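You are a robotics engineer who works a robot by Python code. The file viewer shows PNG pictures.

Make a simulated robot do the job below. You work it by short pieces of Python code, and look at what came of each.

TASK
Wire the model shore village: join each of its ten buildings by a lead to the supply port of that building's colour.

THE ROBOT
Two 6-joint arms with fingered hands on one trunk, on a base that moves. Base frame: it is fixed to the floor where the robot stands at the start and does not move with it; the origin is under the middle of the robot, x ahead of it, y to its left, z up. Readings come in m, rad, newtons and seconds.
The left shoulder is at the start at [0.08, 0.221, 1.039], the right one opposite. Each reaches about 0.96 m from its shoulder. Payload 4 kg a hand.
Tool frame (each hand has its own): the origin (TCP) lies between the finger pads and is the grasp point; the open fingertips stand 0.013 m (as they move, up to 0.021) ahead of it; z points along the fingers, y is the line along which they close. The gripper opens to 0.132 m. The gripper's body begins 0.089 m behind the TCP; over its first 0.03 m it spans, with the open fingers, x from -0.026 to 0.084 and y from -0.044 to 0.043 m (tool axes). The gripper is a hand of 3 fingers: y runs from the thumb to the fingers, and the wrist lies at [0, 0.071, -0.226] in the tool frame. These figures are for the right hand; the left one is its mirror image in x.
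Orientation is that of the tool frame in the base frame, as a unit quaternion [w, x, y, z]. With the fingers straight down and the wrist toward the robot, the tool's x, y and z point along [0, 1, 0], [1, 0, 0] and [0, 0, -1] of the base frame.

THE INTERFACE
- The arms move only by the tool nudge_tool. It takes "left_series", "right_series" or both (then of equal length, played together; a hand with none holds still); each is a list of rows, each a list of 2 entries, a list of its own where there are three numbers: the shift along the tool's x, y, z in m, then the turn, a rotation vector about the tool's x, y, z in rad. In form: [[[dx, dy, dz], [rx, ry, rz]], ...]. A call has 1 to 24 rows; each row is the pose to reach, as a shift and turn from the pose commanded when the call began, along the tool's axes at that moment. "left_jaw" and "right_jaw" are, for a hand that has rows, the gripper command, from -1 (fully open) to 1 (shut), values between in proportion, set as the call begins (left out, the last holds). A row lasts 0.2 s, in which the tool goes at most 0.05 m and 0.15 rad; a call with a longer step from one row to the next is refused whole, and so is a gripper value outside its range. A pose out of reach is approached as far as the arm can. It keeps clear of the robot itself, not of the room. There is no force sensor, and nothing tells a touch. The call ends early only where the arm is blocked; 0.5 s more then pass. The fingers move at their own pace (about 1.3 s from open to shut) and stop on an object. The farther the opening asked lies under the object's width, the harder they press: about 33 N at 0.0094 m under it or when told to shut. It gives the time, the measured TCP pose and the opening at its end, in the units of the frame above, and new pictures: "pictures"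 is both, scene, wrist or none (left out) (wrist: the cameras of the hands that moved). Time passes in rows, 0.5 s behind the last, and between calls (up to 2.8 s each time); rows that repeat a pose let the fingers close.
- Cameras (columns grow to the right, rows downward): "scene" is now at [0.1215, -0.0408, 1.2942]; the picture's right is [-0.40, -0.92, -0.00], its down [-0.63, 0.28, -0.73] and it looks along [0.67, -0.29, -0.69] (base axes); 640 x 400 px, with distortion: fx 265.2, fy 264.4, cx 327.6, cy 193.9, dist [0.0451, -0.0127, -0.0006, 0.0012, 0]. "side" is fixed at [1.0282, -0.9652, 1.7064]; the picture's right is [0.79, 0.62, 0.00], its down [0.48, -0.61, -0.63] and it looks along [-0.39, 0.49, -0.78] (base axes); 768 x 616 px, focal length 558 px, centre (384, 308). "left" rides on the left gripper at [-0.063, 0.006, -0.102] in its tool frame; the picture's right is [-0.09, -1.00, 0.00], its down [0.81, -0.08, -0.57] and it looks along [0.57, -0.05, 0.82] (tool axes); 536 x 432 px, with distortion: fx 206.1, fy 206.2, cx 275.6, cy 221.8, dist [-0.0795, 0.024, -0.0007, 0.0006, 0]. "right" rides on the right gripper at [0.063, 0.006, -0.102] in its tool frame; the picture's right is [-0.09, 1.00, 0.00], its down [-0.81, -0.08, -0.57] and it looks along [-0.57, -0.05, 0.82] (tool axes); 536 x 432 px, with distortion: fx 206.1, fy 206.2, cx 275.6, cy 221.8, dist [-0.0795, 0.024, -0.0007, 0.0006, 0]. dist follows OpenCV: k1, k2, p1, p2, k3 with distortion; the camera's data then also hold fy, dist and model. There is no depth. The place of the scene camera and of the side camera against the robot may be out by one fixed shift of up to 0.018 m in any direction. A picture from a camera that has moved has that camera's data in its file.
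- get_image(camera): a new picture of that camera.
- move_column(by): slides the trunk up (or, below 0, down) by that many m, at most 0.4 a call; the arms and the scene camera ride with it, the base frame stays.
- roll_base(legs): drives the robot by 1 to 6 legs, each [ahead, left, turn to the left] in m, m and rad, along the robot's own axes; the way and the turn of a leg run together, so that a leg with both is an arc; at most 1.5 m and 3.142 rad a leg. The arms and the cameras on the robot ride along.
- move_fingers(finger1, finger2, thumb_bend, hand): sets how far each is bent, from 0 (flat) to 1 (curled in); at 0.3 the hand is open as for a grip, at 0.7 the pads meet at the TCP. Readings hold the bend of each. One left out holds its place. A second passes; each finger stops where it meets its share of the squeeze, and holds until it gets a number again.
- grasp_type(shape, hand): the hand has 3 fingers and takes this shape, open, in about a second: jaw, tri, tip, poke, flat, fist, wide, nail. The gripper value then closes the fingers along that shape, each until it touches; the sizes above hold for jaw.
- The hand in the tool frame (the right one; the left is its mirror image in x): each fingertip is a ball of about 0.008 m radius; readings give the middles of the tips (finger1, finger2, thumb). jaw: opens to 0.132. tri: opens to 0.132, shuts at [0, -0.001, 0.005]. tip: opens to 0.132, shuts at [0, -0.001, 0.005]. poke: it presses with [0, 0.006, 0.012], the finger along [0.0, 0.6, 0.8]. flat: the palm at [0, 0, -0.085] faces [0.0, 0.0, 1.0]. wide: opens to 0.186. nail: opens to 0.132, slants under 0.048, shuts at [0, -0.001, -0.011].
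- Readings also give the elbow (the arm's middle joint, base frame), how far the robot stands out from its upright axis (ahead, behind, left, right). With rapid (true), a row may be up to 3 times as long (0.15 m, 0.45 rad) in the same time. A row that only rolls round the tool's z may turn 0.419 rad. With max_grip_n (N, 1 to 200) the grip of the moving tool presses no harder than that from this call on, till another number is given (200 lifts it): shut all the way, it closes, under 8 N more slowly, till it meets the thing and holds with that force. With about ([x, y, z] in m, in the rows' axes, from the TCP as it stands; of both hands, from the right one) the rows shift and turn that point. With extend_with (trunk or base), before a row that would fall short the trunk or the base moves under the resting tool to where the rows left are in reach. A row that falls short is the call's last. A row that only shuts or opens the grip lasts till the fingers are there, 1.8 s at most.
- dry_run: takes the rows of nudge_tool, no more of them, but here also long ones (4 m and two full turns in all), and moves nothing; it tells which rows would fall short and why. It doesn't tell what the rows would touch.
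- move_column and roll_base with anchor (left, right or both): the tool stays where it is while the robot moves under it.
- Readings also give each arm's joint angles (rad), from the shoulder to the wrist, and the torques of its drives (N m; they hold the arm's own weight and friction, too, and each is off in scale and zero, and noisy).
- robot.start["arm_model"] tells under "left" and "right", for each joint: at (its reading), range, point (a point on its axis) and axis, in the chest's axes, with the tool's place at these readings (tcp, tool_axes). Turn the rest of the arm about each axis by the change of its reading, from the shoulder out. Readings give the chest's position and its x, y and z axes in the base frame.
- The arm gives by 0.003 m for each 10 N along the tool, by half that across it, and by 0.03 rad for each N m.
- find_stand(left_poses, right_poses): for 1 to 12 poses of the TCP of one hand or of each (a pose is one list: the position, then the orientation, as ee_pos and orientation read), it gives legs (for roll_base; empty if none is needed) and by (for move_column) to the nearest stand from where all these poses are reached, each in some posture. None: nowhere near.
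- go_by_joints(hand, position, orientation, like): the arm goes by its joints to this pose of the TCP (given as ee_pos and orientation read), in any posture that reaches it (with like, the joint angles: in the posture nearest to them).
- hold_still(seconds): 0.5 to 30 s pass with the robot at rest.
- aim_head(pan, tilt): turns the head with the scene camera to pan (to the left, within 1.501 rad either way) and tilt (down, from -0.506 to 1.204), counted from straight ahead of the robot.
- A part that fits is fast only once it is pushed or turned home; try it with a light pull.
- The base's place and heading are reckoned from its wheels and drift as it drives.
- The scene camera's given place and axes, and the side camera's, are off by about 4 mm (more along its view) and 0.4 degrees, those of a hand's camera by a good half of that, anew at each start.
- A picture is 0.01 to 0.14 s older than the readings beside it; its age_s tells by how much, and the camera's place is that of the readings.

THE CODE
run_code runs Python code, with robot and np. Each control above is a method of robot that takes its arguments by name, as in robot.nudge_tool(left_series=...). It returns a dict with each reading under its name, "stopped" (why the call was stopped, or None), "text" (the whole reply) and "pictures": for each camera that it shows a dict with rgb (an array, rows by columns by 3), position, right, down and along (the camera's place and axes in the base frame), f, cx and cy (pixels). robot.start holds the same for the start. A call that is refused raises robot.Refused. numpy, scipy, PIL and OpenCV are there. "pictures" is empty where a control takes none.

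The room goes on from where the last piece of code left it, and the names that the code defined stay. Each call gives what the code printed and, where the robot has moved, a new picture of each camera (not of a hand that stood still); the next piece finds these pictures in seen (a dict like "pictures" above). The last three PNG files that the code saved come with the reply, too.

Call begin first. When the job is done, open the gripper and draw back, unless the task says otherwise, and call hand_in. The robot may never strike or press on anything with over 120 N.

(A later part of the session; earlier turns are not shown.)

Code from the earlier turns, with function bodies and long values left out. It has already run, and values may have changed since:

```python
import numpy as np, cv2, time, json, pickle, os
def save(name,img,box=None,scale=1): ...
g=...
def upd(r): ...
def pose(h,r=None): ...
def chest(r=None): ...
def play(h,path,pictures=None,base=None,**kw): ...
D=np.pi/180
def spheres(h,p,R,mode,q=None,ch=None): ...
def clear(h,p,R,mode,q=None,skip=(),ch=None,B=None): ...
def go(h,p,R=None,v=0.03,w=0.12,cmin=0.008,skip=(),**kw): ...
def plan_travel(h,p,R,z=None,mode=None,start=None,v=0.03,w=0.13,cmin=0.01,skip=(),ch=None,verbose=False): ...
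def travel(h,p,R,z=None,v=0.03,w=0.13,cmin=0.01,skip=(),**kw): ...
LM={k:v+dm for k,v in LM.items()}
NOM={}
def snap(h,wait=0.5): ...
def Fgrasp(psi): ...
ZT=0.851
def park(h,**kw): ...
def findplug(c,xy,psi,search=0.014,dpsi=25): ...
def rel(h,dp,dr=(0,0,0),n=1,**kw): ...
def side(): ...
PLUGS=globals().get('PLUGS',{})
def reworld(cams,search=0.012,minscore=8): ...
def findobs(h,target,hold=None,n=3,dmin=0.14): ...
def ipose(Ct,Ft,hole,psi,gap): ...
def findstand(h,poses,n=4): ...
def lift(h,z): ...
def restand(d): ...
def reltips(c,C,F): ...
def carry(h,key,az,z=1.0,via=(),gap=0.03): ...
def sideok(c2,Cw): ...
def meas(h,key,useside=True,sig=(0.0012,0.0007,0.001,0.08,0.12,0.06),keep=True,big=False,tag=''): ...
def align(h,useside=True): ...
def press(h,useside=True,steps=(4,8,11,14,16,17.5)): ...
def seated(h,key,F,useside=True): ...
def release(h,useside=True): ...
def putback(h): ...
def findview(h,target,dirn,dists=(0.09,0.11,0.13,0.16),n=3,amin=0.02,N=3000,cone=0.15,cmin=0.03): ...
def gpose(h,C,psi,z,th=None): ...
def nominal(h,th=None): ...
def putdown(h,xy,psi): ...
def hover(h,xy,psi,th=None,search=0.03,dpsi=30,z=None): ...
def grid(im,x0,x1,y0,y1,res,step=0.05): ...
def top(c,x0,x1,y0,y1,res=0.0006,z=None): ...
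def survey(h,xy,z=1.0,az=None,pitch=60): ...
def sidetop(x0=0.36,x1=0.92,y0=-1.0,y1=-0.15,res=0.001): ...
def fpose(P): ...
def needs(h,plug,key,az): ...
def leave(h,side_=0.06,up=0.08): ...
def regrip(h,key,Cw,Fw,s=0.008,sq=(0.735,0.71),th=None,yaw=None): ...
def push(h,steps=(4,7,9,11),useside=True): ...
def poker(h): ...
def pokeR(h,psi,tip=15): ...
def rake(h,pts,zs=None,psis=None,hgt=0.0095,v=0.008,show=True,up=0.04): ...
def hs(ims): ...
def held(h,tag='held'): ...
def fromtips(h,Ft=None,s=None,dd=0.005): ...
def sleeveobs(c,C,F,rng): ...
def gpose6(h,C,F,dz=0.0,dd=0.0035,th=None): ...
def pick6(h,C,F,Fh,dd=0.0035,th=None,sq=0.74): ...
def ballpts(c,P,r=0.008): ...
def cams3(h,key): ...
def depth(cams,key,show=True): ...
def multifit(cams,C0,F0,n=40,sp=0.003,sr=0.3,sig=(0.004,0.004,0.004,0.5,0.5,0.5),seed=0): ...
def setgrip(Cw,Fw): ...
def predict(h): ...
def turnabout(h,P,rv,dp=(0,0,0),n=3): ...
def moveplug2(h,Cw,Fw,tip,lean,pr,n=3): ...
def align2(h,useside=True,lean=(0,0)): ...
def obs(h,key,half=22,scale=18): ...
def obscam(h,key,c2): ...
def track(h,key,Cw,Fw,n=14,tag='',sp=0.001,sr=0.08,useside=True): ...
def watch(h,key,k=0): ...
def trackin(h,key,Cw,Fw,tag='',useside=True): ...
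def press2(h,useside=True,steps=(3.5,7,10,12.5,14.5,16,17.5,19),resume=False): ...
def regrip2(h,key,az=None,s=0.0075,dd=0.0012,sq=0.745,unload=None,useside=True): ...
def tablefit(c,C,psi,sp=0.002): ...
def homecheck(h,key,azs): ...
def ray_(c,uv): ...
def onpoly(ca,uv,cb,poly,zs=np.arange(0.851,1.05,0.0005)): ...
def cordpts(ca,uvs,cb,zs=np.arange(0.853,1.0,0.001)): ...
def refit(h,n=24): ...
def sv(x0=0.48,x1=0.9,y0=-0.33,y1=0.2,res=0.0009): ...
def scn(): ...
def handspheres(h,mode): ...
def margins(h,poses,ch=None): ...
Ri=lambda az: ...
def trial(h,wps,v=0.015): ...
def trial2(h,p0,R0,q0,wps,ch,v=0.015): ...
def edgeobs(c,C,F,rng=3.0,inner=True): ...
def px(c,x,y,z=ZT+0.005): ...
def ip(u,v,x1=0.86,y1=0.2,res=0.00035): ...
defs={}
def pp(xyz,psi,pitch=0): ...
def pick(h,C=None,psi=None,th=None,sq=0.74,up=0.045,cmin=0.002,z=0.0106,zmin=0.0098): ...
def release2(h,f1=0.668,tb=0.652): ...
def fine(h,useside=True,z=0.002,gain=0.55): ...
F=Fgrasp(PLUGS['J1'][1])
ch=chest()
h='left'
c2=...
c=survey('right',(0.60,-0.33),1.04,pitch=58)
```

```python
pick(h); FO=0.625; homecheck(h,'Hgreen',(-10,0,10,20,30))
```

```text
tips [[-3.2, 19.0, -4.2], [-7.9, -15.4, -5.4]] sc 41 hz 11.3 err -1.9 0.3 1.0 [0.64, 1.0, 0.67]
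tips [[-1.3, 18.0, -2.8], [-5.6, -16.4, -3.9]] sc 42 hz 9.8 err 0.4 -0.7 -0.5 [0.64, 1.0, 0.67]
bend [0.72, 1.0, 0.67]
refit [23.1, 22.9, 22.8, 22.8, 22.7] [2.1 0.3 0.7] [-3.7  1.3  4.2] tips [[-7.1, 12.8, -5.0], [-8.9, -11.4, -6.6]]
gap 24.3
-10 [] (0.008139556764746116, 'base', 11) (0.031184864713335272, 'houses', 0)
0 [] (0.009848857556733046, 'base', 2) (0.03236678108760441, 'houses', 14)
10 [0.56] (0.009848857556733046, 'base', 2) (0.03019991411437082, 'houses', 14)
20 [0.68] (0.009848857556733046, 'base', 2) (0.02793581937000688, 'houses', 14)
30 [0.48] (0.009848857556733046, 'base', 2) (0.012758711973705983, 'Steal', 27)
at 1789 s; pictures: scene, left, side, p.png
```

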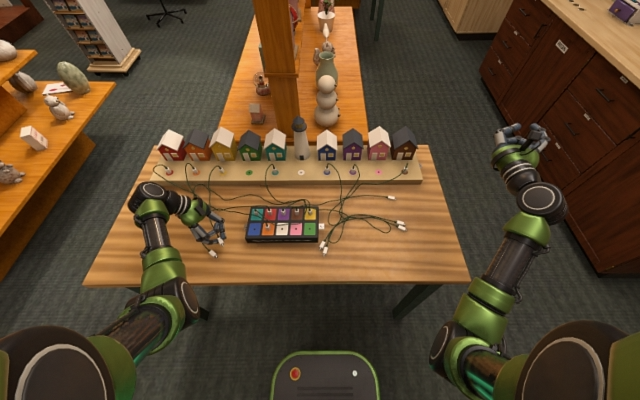

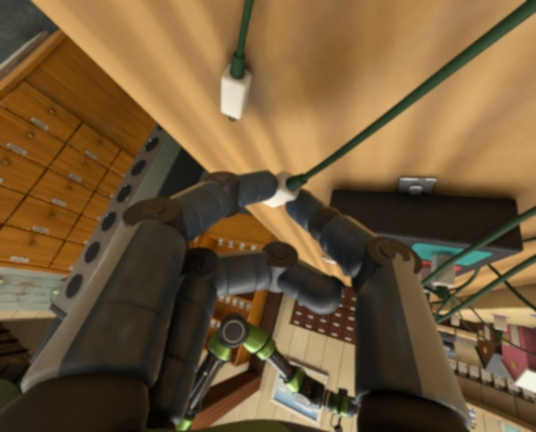

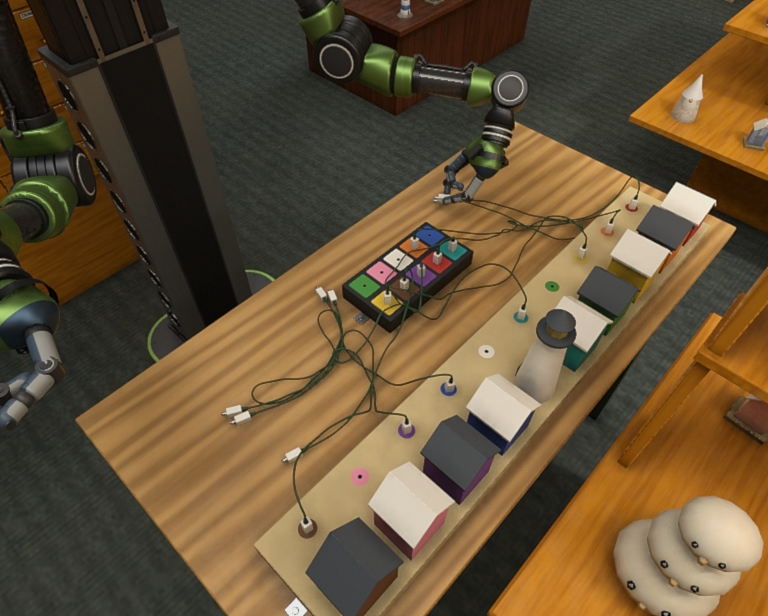

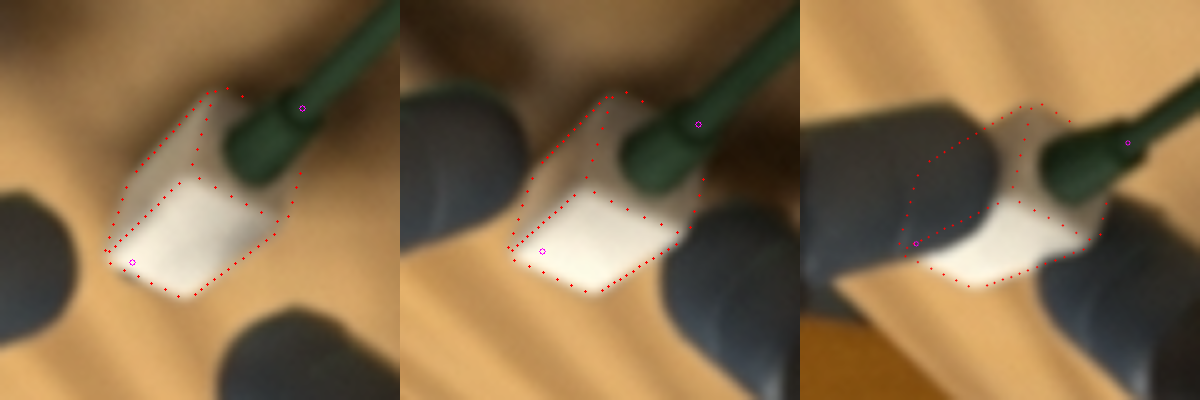

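```python
key='Hgreen'; az=8*D; g.key=key; g.az=az; zs=LM[key][2]
p,R=ipose(g.Ct,g.Ft,np.array([0.62,-0.16,zs]),az,0.09)
path,k=plan_travel(h,p,R,z=0.98,v=0.02); print([(c['m'],c['c']) for c in k] if path is None else (k['m'],k['c'],len(path),k['q'].round(2)))
assert path and len(path)<30
play(h,path); upd(robot.move_column(by=-0.07,anchor='left')); homecheck(h,key,(0,8,16))
go(h,*ipose(g.Ct,g.Ft,np.array([0.78,-0.22,zs]),az,0.09),v=0.015)
save('v2.png',side()['rgb'],box=(400,130,660,340),scale=3)
```

```text
(0.211, (0.0601, 'table', 0), 17, array([ 0.6 , -0.17,  0.  ,  1.84,  1.4 , -1.14,  1.03]))
0 [0.83] (0.010012929652544723, 'base', 11) (0.03236678108760441, 'houses', 14)
8 [0.95] (0.01025279540689079, 'base', 3) (0.03064322814942652, 'houses', 14)
16 [1.01] (0.01025279540689079, 'base', 3) (0.028848763919430538, 'houses', 14)
at 1798 s; pictures: scene, right, left, side, v2.png
```

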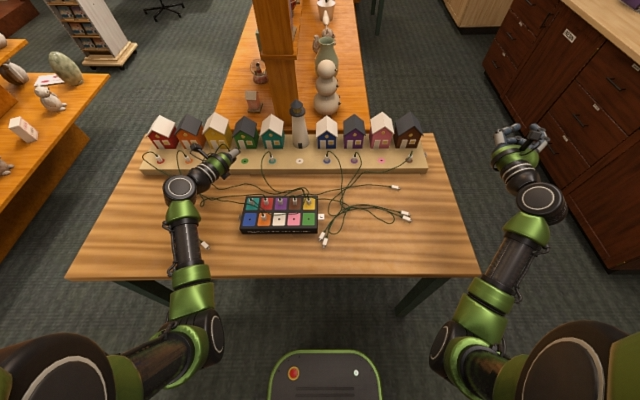

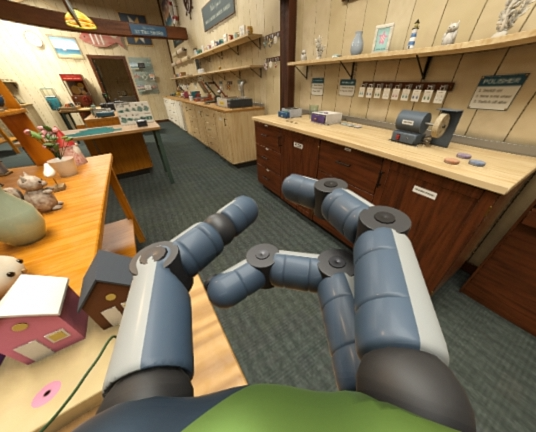

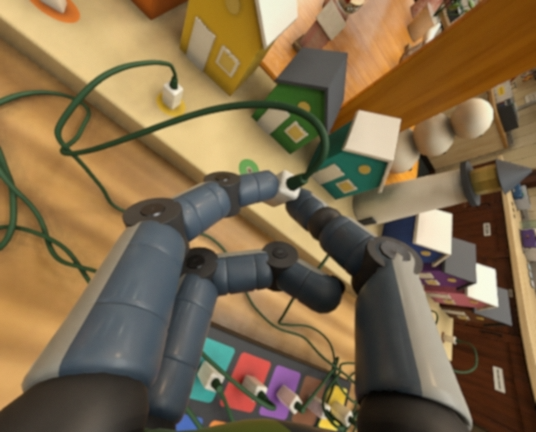

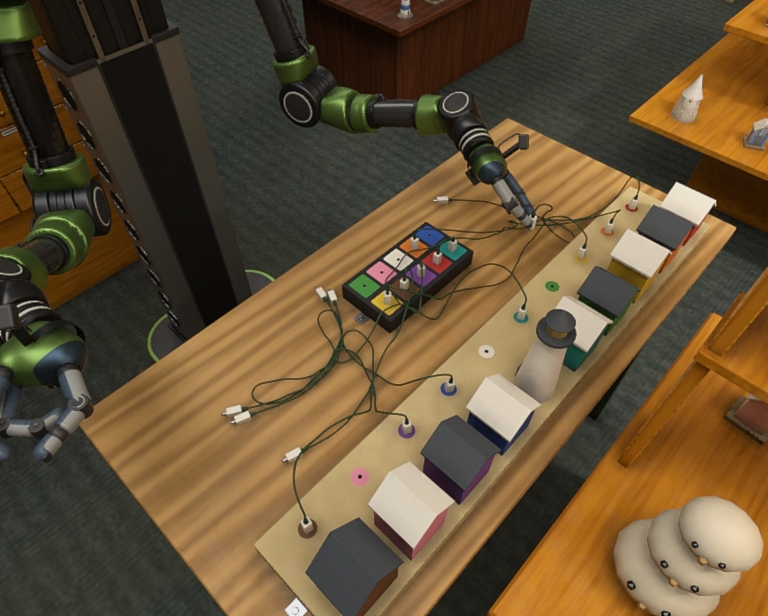

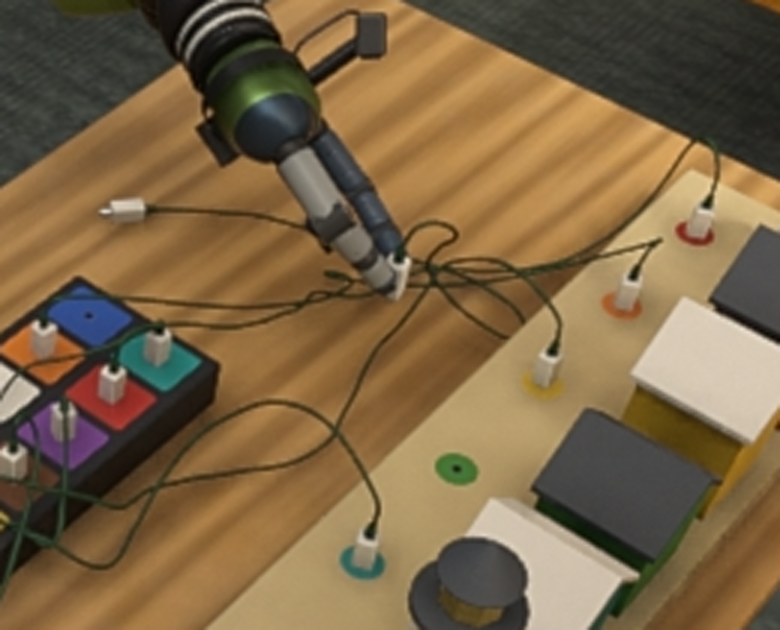

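```python
go(h,*ipose(g.Ct,g.Ft,LM[key]+[-0.02,0,0],az,0.05),v=0.012); go(h,*ipose(g.Ct,g.Ft,LM[key],az,0.03),v=0.01)
src=defs['align2'][1].replace("rel(h,[-e[0],-e[1],0.0022-e[2]],n=2)","rel(h,[-0.65*e[0],-0.65*e[1],0.7*(0.0022-e[2])],n=2)").replace("for it in range(4):","for it in range(5):").replace("it==3","it==4")
open('/workdir/lib34.py','w').write(src); exec(src)
align2(h)
```

```text
reg 59 [-0.5 -0.1  1.5] own [ 3.3 -0.1 33.1] [0.4 0.5] rms 0.89 d [-0.4 -0.   0.3] [-2. -0.  0.] tq [19.2  9.2]
 sc 22 [17, 19] n9 tip [-1.  -2.  12.3] lean [ 0.3 -5.1] tips [[-6.6, 12.3, -6.6], [-5.9, -12.2, -4.3]] hz 40.5 gap 24.6 tq [19.9  9.6]
 sc 25 [20, 19] n14 tip [-3.9  0.4  6.7] lean [-3.3  0.5] tips [[-4.8, 12.0, -4.8], [-4.4, -12.6, -3.5]] hz 33.4 gap 24.6 tq [19.9  9.3]
 sc 25 [20, 20] n9 tip [ 2.2 -0.8  4.4] lean [ 3.9 -2.6] tips [[-5.3, 11.8, -5.2], [-3.6, -12.6, -3.1]] hz 30.5 gap 24.6 tq [19.2  9.6]
 sc 25 [20, 19] n10 tip [ 1.  -0.9  2.2] lean [ 3.9 -2. ] tips [[-5.2, 12.4, -4.4], [-3.7, -12.2, -4.5]] hz 28.3 gap 24.6 tq [19.7  9. ]
 sc 29 [22, 25] n6 tip [ 2.  -4.   2.9] lean [ 8.  -7.4] tips [[-6.6, 12.7, -4.9], [-2.7, -11.5, -4.3]] hz 28.4 gap 24.6 tq [19.6  9.4]
 sc 29 [18, 25] n4 tip [ 1.9 -3.   2.9] lean [ 11.2 -11.2] tips [[-7.5, 12.0, -6.0], [-1.7, -11.7, -2.8]] hz 27.6 gap 24.6 tq [19.1 10. ]
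clear at home (0.0056848906965424415, 'base', 2)
at 1809 s; pictures: scene, left, side, m.png
```

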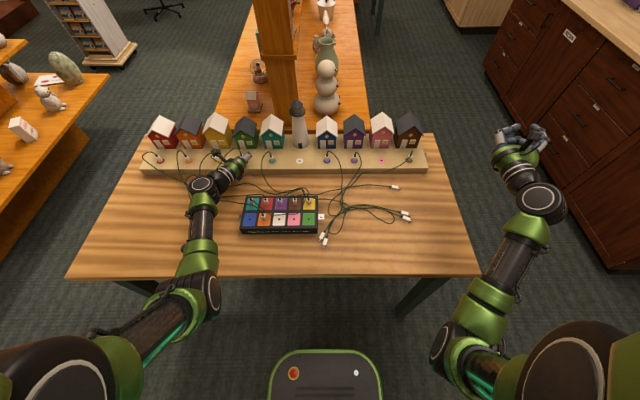

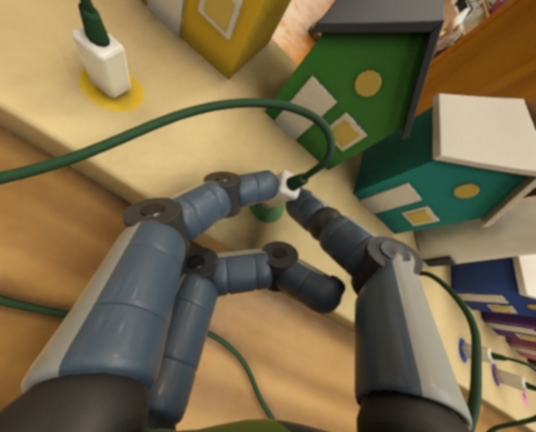

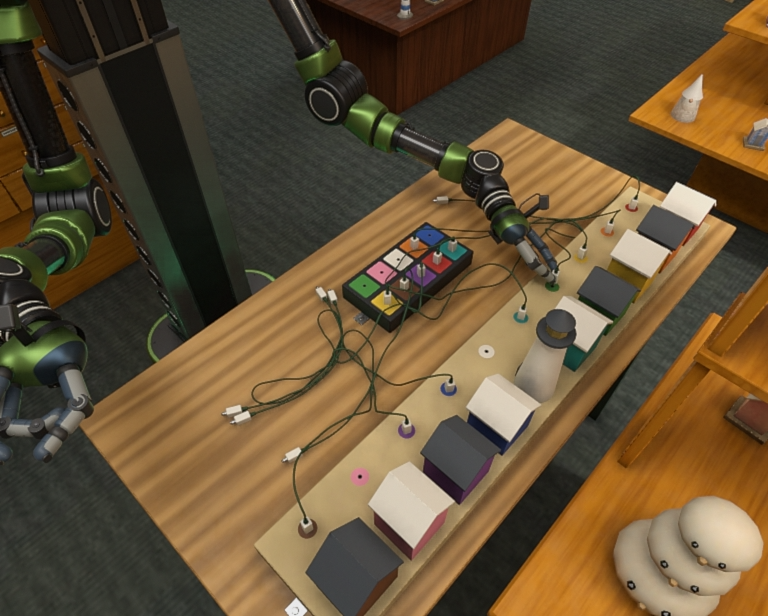

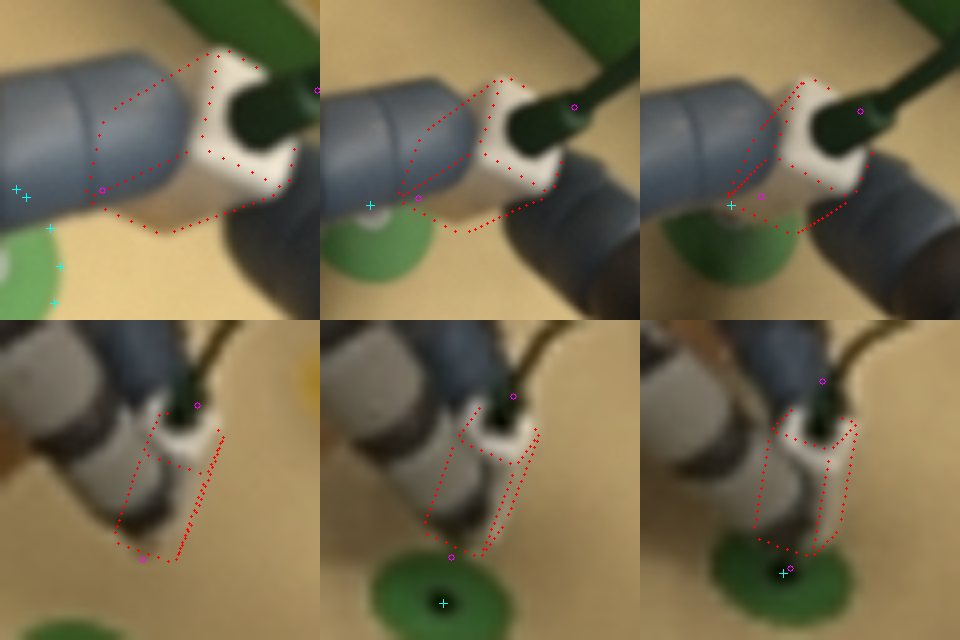

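```python
rel(h,[0,0,0.010],n=2)
o=findobs('right',LM[key],n=60)
for i,x in enumerate(o[:25]):
    P,r=spheres('right',x[1],x[2],'pinch'); cam=x[1]+x[2]@NOM['right'][0]; j=np.argmin(P[:,2]-r)
    print(i,x[1].round(3),'cam',cam.round(3),'low',P[j].round(3),{k:v for k,v in x[3].items() if k!='cl'})
```

```text
0 [ 0.818 -0.366  0.974] cam [ 0.702 -0.395  0.991] low [ 0.81  -0.354  0.962] {'daz': 80, 'el': 25, 'dist': 0.25, 'fam': 'd', 't': 50, 'dy': -30, 'm': 0.59, 'a': 0.054}
1 [ 0.779 -0.348  0.939] cam [ 0.726 -0.37   1.046] low [ 0.777 -0.33   0.937] {'daz': 80, 'el': 40, 'dist': 0.25, 'fam': 'i', 't': 30, 'dy': -30, 'm': 0.9, 'a': 0.04}
2 [ 0.828 -0.356  1.001] cam [ 0.712 -0.385  1.018] low [ 0.82  -0.343  0.989] {'daz': 80, 'el': 32, 'dist': 0.25, 'fam': 'd', 't': 50, 'dy': -30, 'm': 0.56, 'a': 0.049}
3 [ 0.761 -0.324  0.939] cam [ 0.726 -0.37   1.046] low [ 0.75  -0.31   0.937] {'daz': 80, 'el': 40, 'dist': 0.25, 'fam': 'i', 't': 30, 'dy': 0, 'm': 0.36, 'a': 0.048}
4 [ 0.812 -0.364  0.939] cam [ 0.766 -0.399  1.046] low [ 0.805 -0.348  0.937] {'daz': 95, 'el': 40, 'dist': 0.25, 'fam': 'i', 't': 30, 'dy': -30, 'm': 0.32, 'a': 0.065}
5 [ 0.735 -0.394  0.938] cam [ 0.683 -0.415  1.044] low [ 0.733 -0.376  0.935] {'daz': 80, 'el': 32, 'dist': 0.3, 'fam': 'i', 't': 30, 'dy': -30, 'm': 1.14, 'a': 0.094}
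6 [ 0.757 -0.345  0.995] cam [ 0.671 -0.428  1.012] low [ 0.744 -0.338  0.983] {'daz': 80, 'el': 25, 'dist': 0.3, 'fam': 'd', 't': 50, 'dy': 0, 'm': 1.16, 'a': 0.061}
7 [ 0.704 -0.313  0.995] cam [ 0.671 -0.428  1.012] low [ 0.689 -0.314  0.983] {'daz': 80, 'el': 25, 'dist': 0.3, 'fam': 'd', 't': 50, 'dy': 30, 'm': 0.74, 'a': 0.044}
8 [ 0.828 -0.296  1.029] cam [ 0.766 -0.399  1.046] low [ 0.814 -0.293  1.017] {'daz': 95, 'el': 40, 'dist': 0.25, 'fam': 'd', 't': 50, 'dy': 0, 'm': 0.65, 'a': 0.04}
9 [ 0.782 -0.42   0.938] cam [ 0.736 -0.454  1.044] low [ 0.775 -0.403  0.935] {'daz': 95, 'el': 32, 'dist': 0.3, 'fam': 'i', 't': 30, 'dy': -30, 'm': 0.8, 'a': 0.119}
10 [ 0.787 -0.399  0.995] cam [ 0.671 -0.428  1.012] low [ 0.779 -0.387  0.983] {'daz': 80, 'el': 25, 'dist': 0.3, 'fam': 'd', 't': 50, 'dy': -30, 'm': 0.82, 'a': 0.086}
11 [ 0.748 -0.354  0.955] cam [ 0.671 -0.428  1.012] low [ 0.732 -0.351  0.945] {'daz': 80, 'el': 25, 'dist': 0.3, 'fam': 'd', 't': 30, 'dy': 0, 'm': 0.95, 'a': 0.067}
12 [ 0.731 -0.35   0.995] cam [ 0.728 -0.47   1.012] low [ 0.716 -0.354  0.983] {'daz': 95, 'el': 25, 'dist': 0.3, 'fam': 'd', 't': 50, 'dy': 30, 'm': 0.16, 'a': 0.07}
13 [ 0.79  -0.367  0.995] cam [ 0.728 -0.47   1.012] low [ 0.776 -0.364  0.983] {'daz': 95, 'el': 25, 'dist': 0.3, 'fam': 'd', 't': 50, 'dy': 0, 'm': 1.02, 'a': 0.088}
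14 [ 0.752 -0.376  0.972] cam [ 0.7   -0.398  1.078] low [ 0.75  -0.358  0.969] {'daz': 80, 'el': 40, 'dist': 0.3, 'fam': 'i', 't': 30, 'dy': -30, 'm': 1.13, 'a': 0.066}
15 [ 0.784 -0.378  0.955] cam [ 0.728 -0.47   1.012] low [ 0.768 -0.379  0.945] {'daz': 95, 'el': 25, 'dist': 0.3, 'fam': 'd', 't': 30, 'dy': 0, 'm': 0.81, 'a': 0.095}
16 [ 0.81  -0.402  0.964] cam [ 0.736 -0.454  1.044] low [ 0.658 -0.579  1.003] {'daz': 95, 'el': 32, 'dist': 0.3, 'fam': 'i', 't': 10, 'dy': -30, 'm': 0.39, 'a': 0.1}
17 [ 0.734 -0.352  0.972] cam [ 0.7   -0.398  1.078] low [ 0.724 -0.338  0.969] {'daz': 80, 'el': 40, 'dist': 0.3, 'fam': 'i', 't': 30, 'dy': 0, 'm': 0.62, 'a': 0.068}
18 [ 0.769 -0.332  1.028] cam [ 0.683 -0.415  1.044] low [ 0.756 -0.325  1.015] {'daz': 80, 'el': 32, 'dist': 0.3, 'fam': 'd', 't': 50, 'dy': 0, 'm': 1.11, 'a': 0.053}
19 [ 0.716 -0.3    1.028] cam [ 0.683 -0.415  1.044] low [ 0.701 -0.301  1.015] {'daz': 80, 'el': 32, 'dist': 0.3, 'fam': 'd', 't': 50, 'dy': 30, 'm': 0.77, 'a': 0.037}
20 [ 0.731 -0.315  0.995] cam [ 0.626 -0.373  1.012] low [ 0.72  -0.305  0.983] {'daz': 65, 'el': 25, 'dist': 0.3, 'fam': 'd', 't': 50, 'dy': 0, 'm': 0.9, 'a': 0.036}
21 [ 0.799 -0.387  1.028] cam [ 0.683 -0.415  1.044] low [ 0.791 -0.374  1.015] {'daz': 80, 'el': 32, 'dist': 0.3, 'fam': 'd', 't': 50, 'dy': -30, 'm': 0.79, 'a': 0.082}
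22 [ 0.793 -0.398  0.972] cam [ 0.748 -0.433  1.078] low [ 0.787 -0.382  0.969] {'daz': 95, 'el': 40, 'dist': 0.3, 'fam': 'i', 't': 30, 'dy': -30, 'm': 0.84, 'a': 0.092}
23 [ 0.713 -0.313  0.988] cam [ 0.683 -0.415  1.044] low [ 0.697 -0.318  0.977] {'daz': 80, 'el': 32, 'dist': 0.3, 'fam': 'd', 't': 30, 'dy': 30, 'm': 0.76, 'a': 0.042}
24 [ 0.746 -0.375  0.995] cam [ 0.626 -0.373  1.012] low [ 0.741 -0.361  0.983] {'daz': 65, 'el': 25, 'dist': 0.3, 'fam': 'd', 't': 50, 'dy': -30, 'm': 0.51, 'a': 0.06}
at 1810 s; pictures: scene, left, side
```

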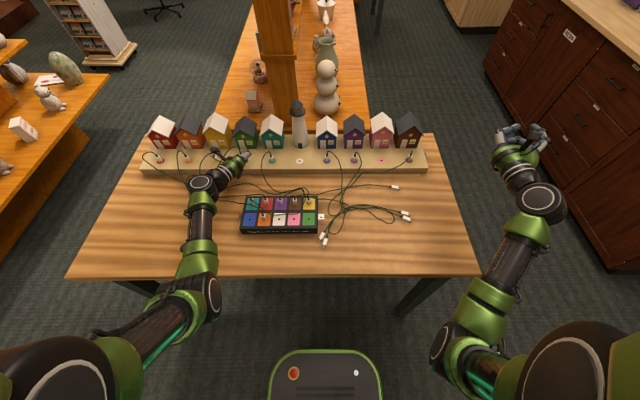

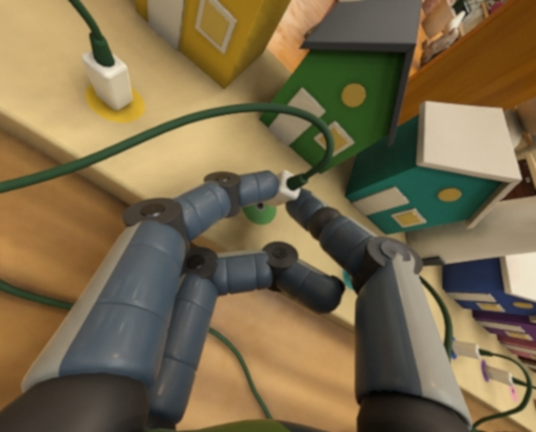

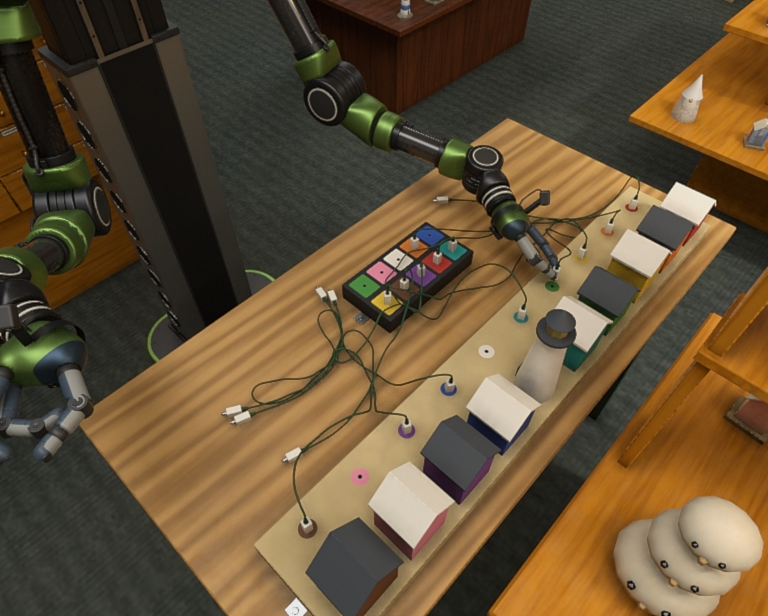

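```python
x=o[0]; travel('right',x[1]+[-0.005,0,0.016],x[2],z=1.06,cmin=0.02); g.useobs=True; upd(robot.hold_still(seconds=0.5))
refit(h)
Cw,Fw=track(h,key,*predict(h),n=24); save('m.png',cv2.resize(g.im,None,fx=1.5,fy=1.5))
```

```text
refit [15.1, 14.7, 14.7, 14.6, 14.6] [ 2.  -0.6  1.5] [0.2 1.3 3.2] tips [[-7.1, 13.3, -6.7], [-8.5, -11.3, -6.6]]
 sc 41 [21, 17, 18, 5] n16 tip [-1.1  6.  10.5] lean [3.9 3.7] tips [[-4.8, 12.5, -3.7], [-5.8, -11.9, -6.7]] hz 37.3 gap 24.6 tq [19.1  9.2]
at 1820 s; pictures: scene, right, side, m.png
```

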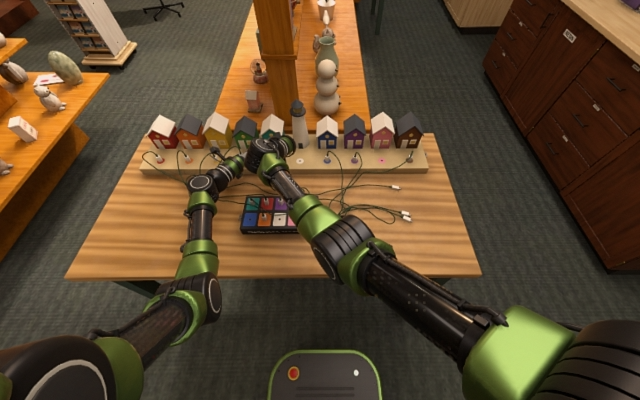

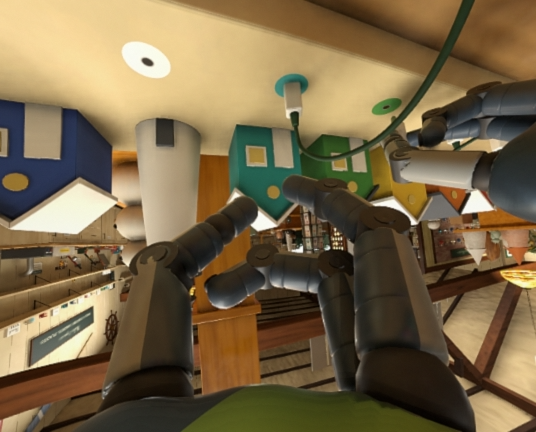

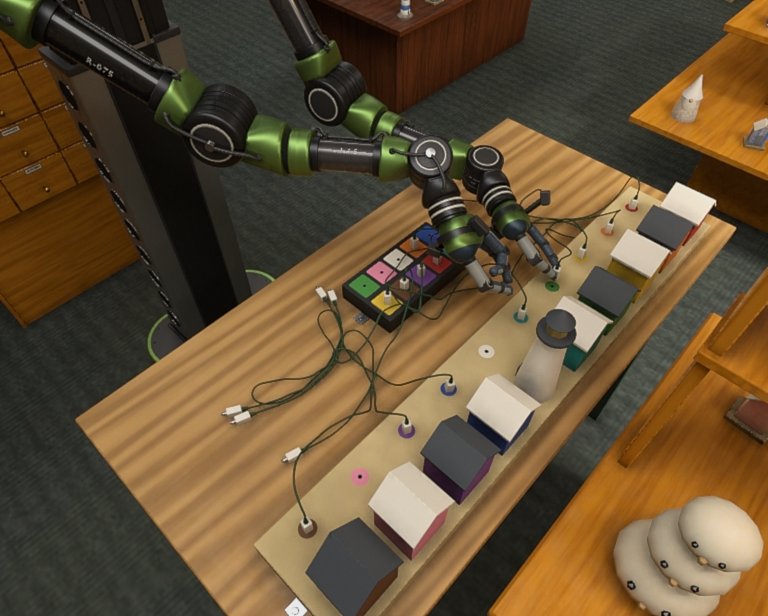

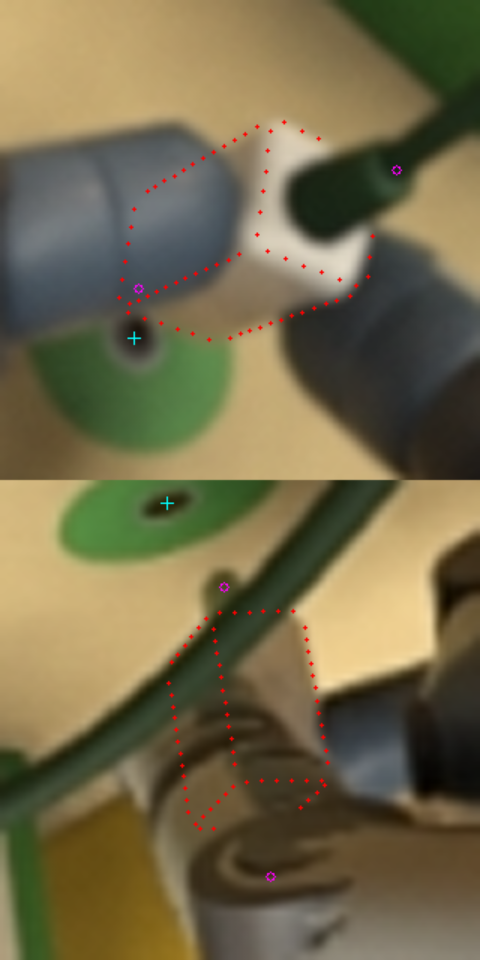

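```python
setgrip(Cw,Fw)
p,R=pose('right'); go('right',p+[0.008,-0.004,-0.012],v=0.01,cmin=0.012); upd(robot.hold_still(seconds=0.5))
moveplug2(h,Cw,Fw,LM[key]+[0,0,0.005],(0,0),g.c2['pose'],n=3)
Cw,Fw=track(h,key,*predict(h),n=20); setgrip(Cw,Fw); i1=g.im
print(fine(h)); save('m.png',cv2.resize(np.hstack([i1,g.im]),None,fx=1.3,fy=1.3))
```

```text
sc 45 [20, 14, 16, 8] n14 tip [ 1.8 -1.6  5.6] lean [ 0.5 -0.2] tips [[-5.1, 12.7, -3.8], [-6.1, -11.7, -7.0]] hz 33.1 gap 24.6 tq [19.2  9. ]
 sc 44 [20, 14, 15, 8] n11 tip [ 1.8 -1.6  5.6] lean [ 0.3 -0.3] tips [[-5.1, 12.7, -3.7], [-6.1, -11.7, -7.0]] hz 33.2 gap 24.6 tq [19.7  9.4]
 sc 43 [20, 14, 17, 7] n9 tip [1.2 0.3 3.6] lean [ 0.3 -0.2] tips [[-5.0, 12.7, -3.3], [-6.0, -11.5, -7.3]] hz 31.1 gap 24.6 tq [19.8  9.2]
 sc 45 [20, 17, 19, 7] n9 tip [ 0.2 -0.3  2.3] lean [ 0.5 -0.1] tips [[-5.1, 12.8, -3.1], [-6.1, -11.3, -7.5]] hz 29.9 gap 24.6 tq [19.5  9.6]
True
at 1827 s; pictures: scene, right, left, side, m.png
```

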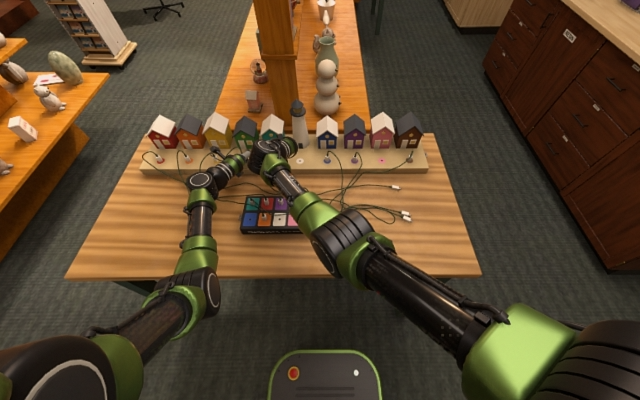

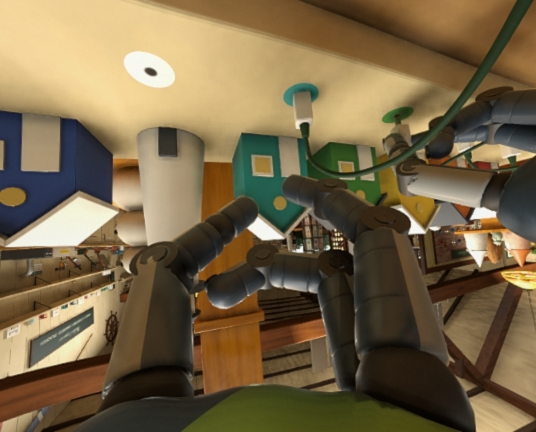

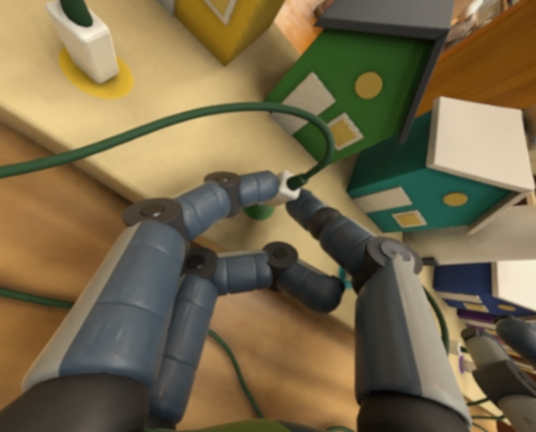

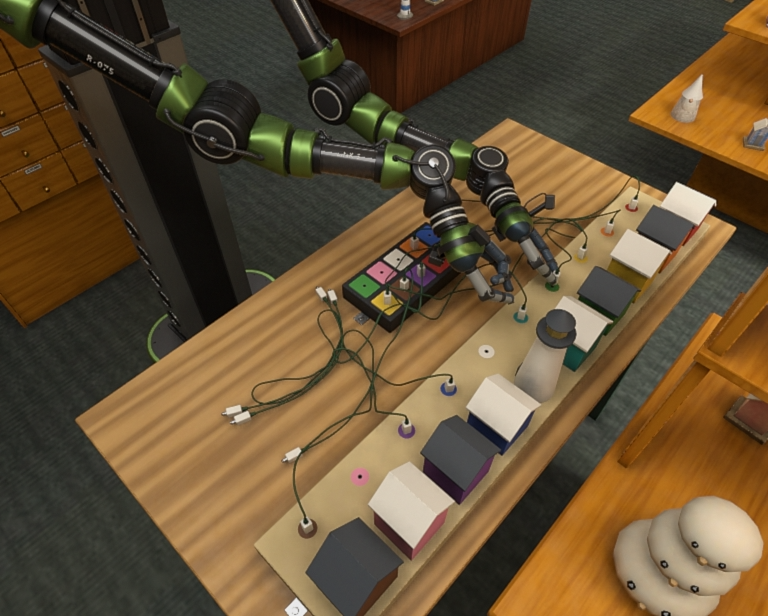

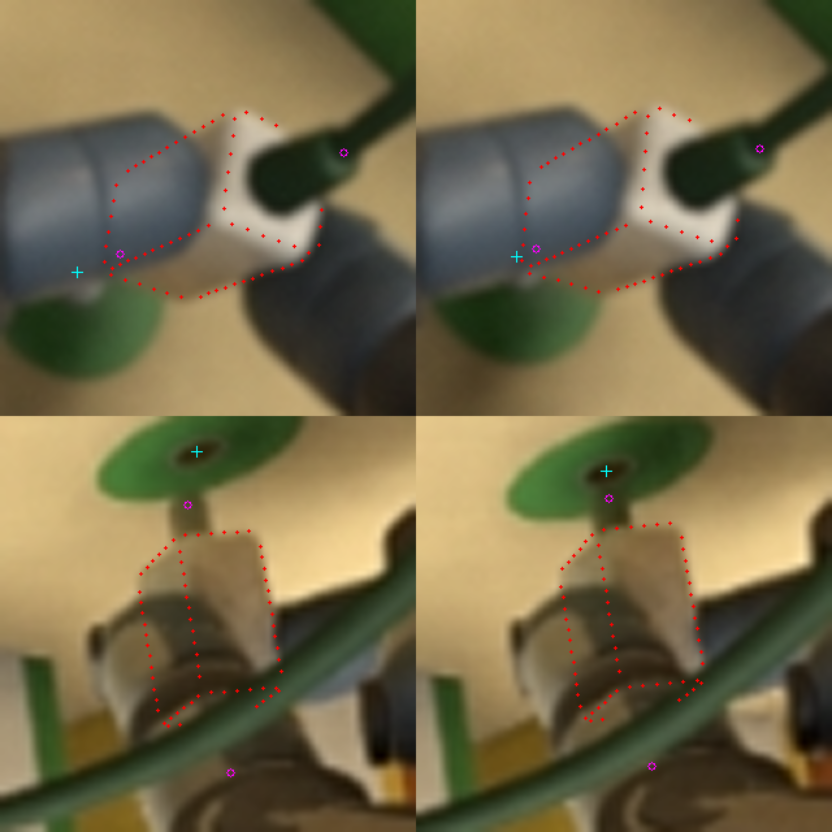

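```python
ok=press2(h); print(ok,g.r[h+'_bend'])
```

```text
3.5 sc 44 n6 tip [-0.2  0.1 -2.2] lean [ 1.  -0.7] yaw 17 tips [[-4.8, 12.8, -3.4], [-5.5, -11.8, -6.1]] hz 24.9 gap 24.8 tq [18.   8.1]
 7.0 sc 43 n6 tip [-0.4  0.1 -3.8] lean [ 3.2 -0.6] yaw 15 tips [[-5.7, 12.2, -2.9], [-4.9, -11.8, -5.5]] hz 23.2 gap 24.2 tq [16.1  6. ]
10.0 sc 42 n2 tip [-0.6 -0.1 -4.9] lean [ 2.1 -0.5] yaw 17 tips [[-5.3, 12.8, -1.9], [-4.7, -11.2, -5.8]] hz 21.9 gap 24.3 tq [14.3  4.8]
12.5 sc 41 n5 tip [-0.6 -0.1 -5.3] lean [ 2.1 -0.4] yaw 17 tips [[-4.8, 13.0, -1.6], [-4.9, -11.4, -7.7]] hz 21.3 gap 25.2 tq [12.9  3.7]
14.5 sc 41 n5 tip [-0.6 -0.2 -5.8] lean [ 2.2 -0.3] yaw 21 tips [[-4.4, 13.2, -0.8], [-4.6, -10.9, -8.2]] hz 20.5 gap 25.2 tq [12.8  2.8]
16.0 sc 40 n6 tip [-0.5 -0.4 -9.1] lean [ 1.7 -0.2] yaw 16 tips [[-4.5, 13.3, -1.8], [-4.7, -11.3, -7.5]] hz 17.3 gap 25.2 tq [14.2  5.2]
True [0.73, 1.0, 0.67]
at 1834 s; pictures: scene, left, side, m.png
```

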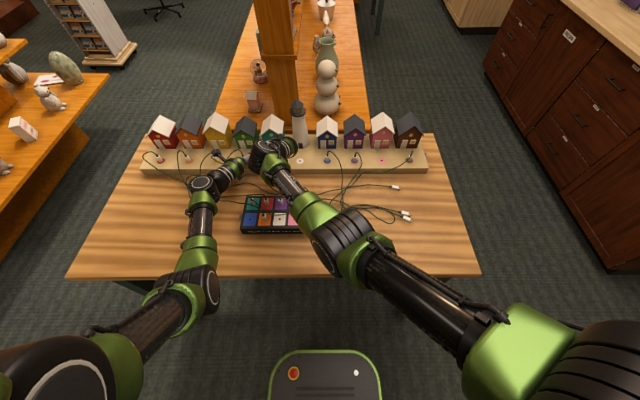

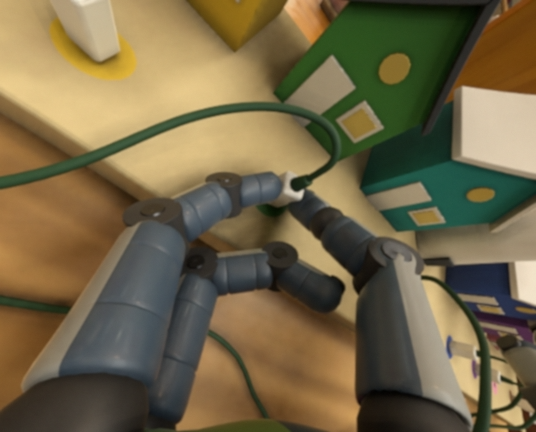

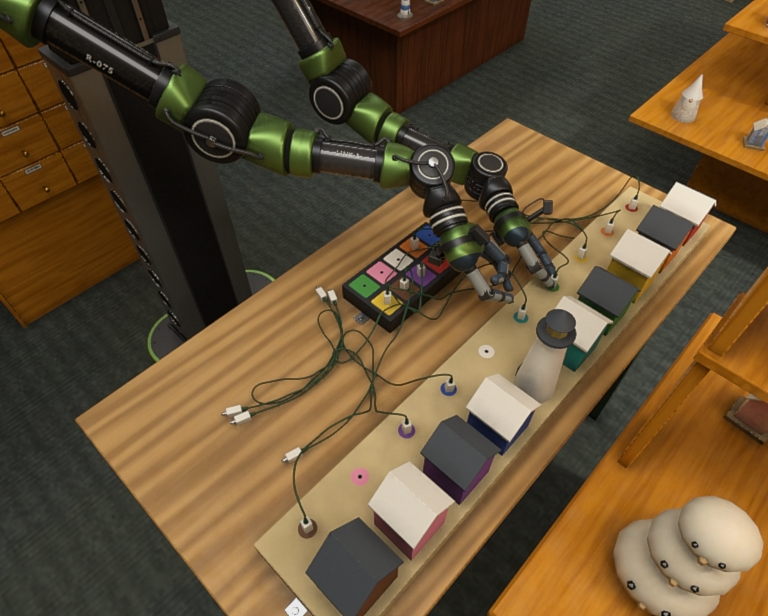

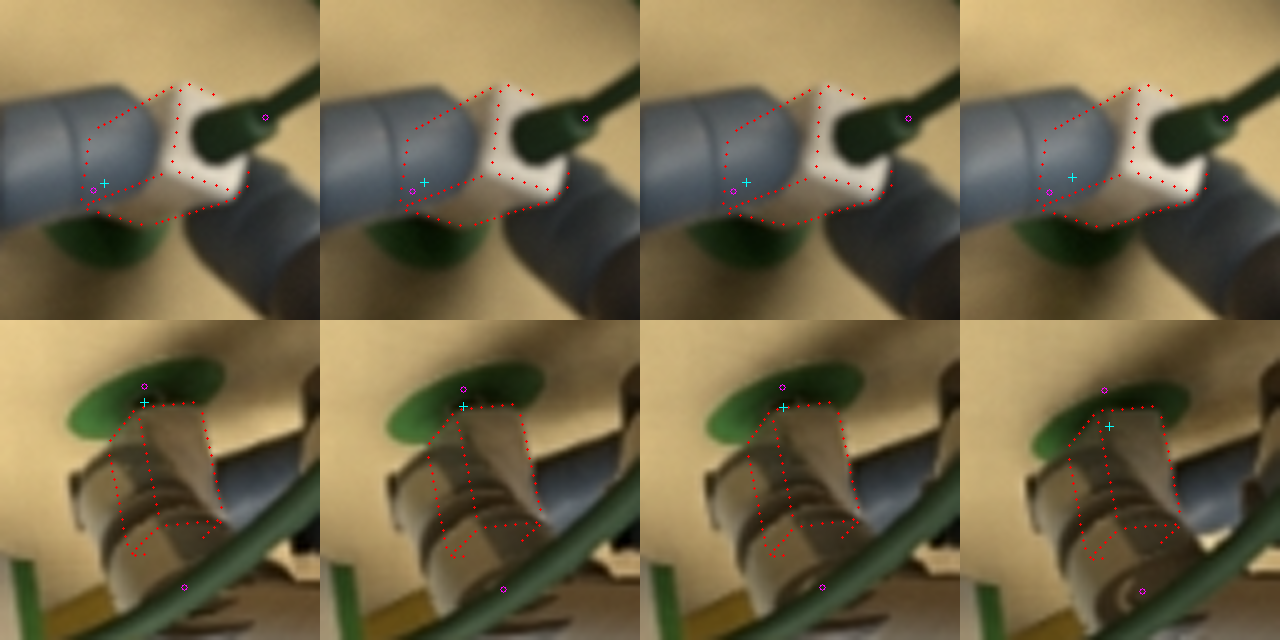

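```python
release2(h); go(h,pose(h)[0]+[-0.04,0.01,0.06],v=0.015,cmin=0.003); g.useobs=False
c=snap('right'); depth([c],'Hgreen'); a1=g.dim; depth([c],'Hteal'); save('s.png',hs([a1,g.dim]))
go('right',pose('right')[0]+[-0.03,-0.02,0.07],v=0.02); park('right')
upd(robot.move_column(by=0.07)); print(margins(h,[gpose(h,*PLUGS['J2'],0.011),gpose(h,*PLUGS['J2'],0.06)]))
hover(h,*PLUGS['J2'],search=0.015,dpsi=25); save('p.png',g.im)
sc_=robot.get_image(camera='scene')['pictures']['scene']; save('r.png',sc_['rgb'],box=(140,140,340,270),scale=5)
```

```text
gap 33.8 [0.66, 1.0, 0.66]
seated Hgreen tip [-0.5  0.1 -8.8] lean [ 1.  -2.6] rms 1.01 reg 44
Hgreen sc 34.4 depth [-8.4, -8.4, -8.4, -8.4, -8.4] sd 0.25 yaw -77 lean [ 1.5 -3.4] dist [0.25] reg [90]
Hteal sc 39.2 depth [-9.1, -9.1, -9.1, -9.1, -9.1] sd 0.36 yaw 14 lean [ 0.5 -1. ] dist [0.19] reg [101]
[0.49, 0.38]
plug [ 0.5338 -0.1195  0.857 ] -136.5 rms 0.73 score 136
at 1859 s; pictures: scene, right, left, side, s.png, p.png, r.png
```

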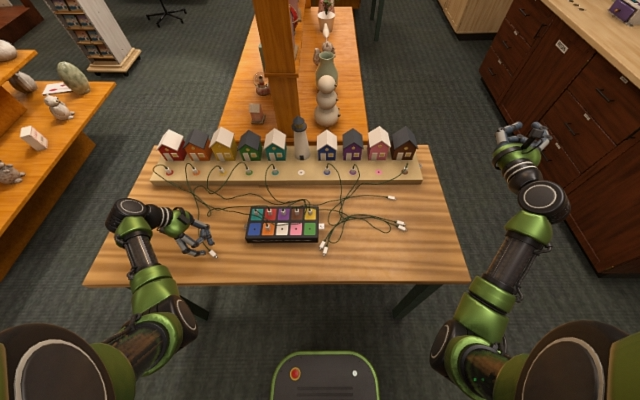

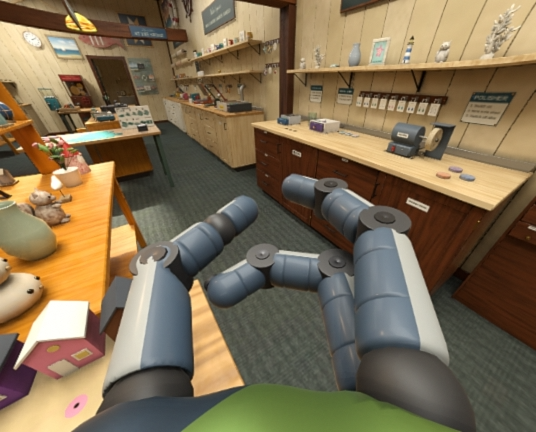

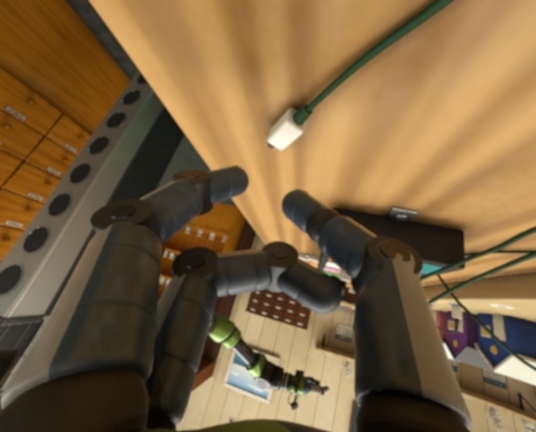

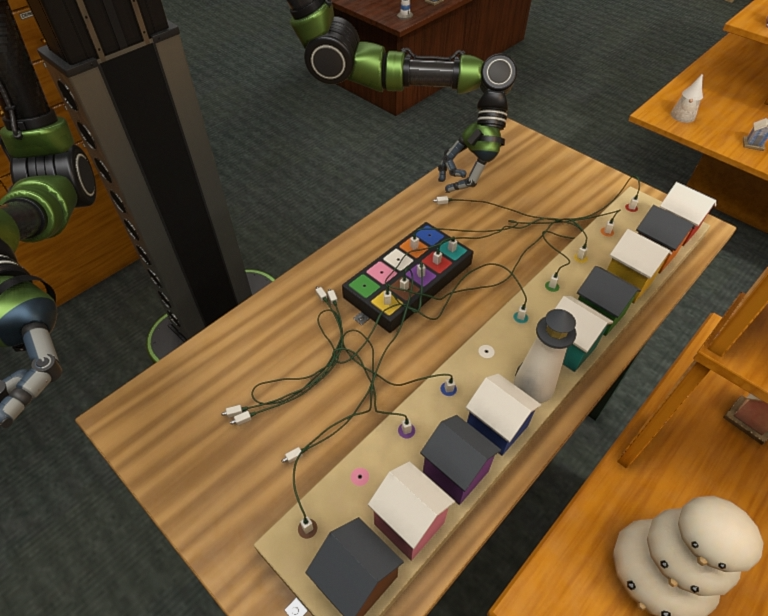

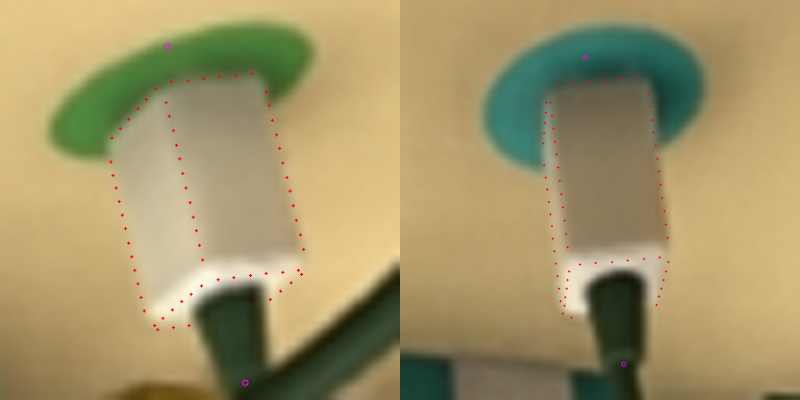

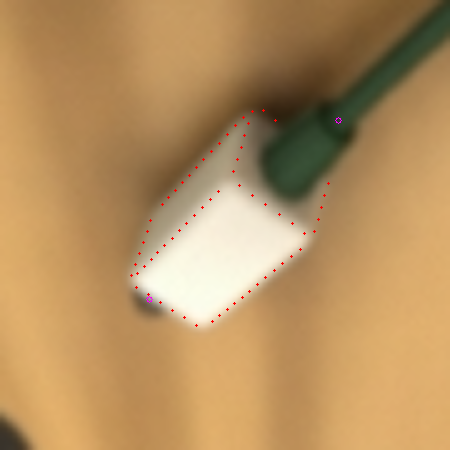

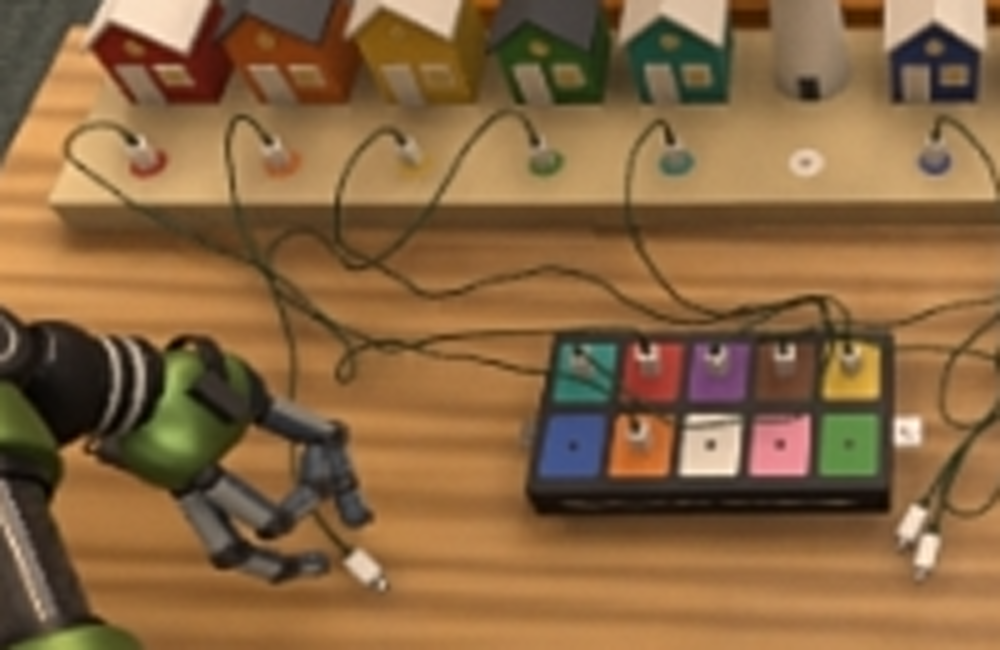

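```python
pick(h); homecheck(h,'Sgreen',(-30,-20,-10,0))
```

```text
tips [[-1.0, 20.2, -3.9], [-7.3, -15.8, -4.7]] sc 43 hz 10.6 err -1.3 -0.1 0.3 [0.62, 1.0, 0.66]
bend [0.72, 1.0, 0.66]
refit [20.4, 20.2, 20.1, 20.1, 20.1] [ 1.2 -0.4  0.2] [-4.6  1.   2.2] tips [[-6.6, 13.4, -4.2], [-7.6, -11.2, -6.2]]
gap 24.6
-30 [0.74] (0.004615794735984245, 'supply', 11) (0.04293255828763229, 'Syellow', 0)
-20 [0.99] (0.007512043809830463, 'supply', 11) (0.04411898215200451, 'table', 11)
-10 [0.94] (0.007740987854937046, 'supply', 4) (0.04411898215200451, 'table', 11)
0 [0.91] (0.008274425311205102, 'supply', 3) (0.04411898215200451, 'table', 11)
at 1866 s; pictures: scene, left, side, p.png
```

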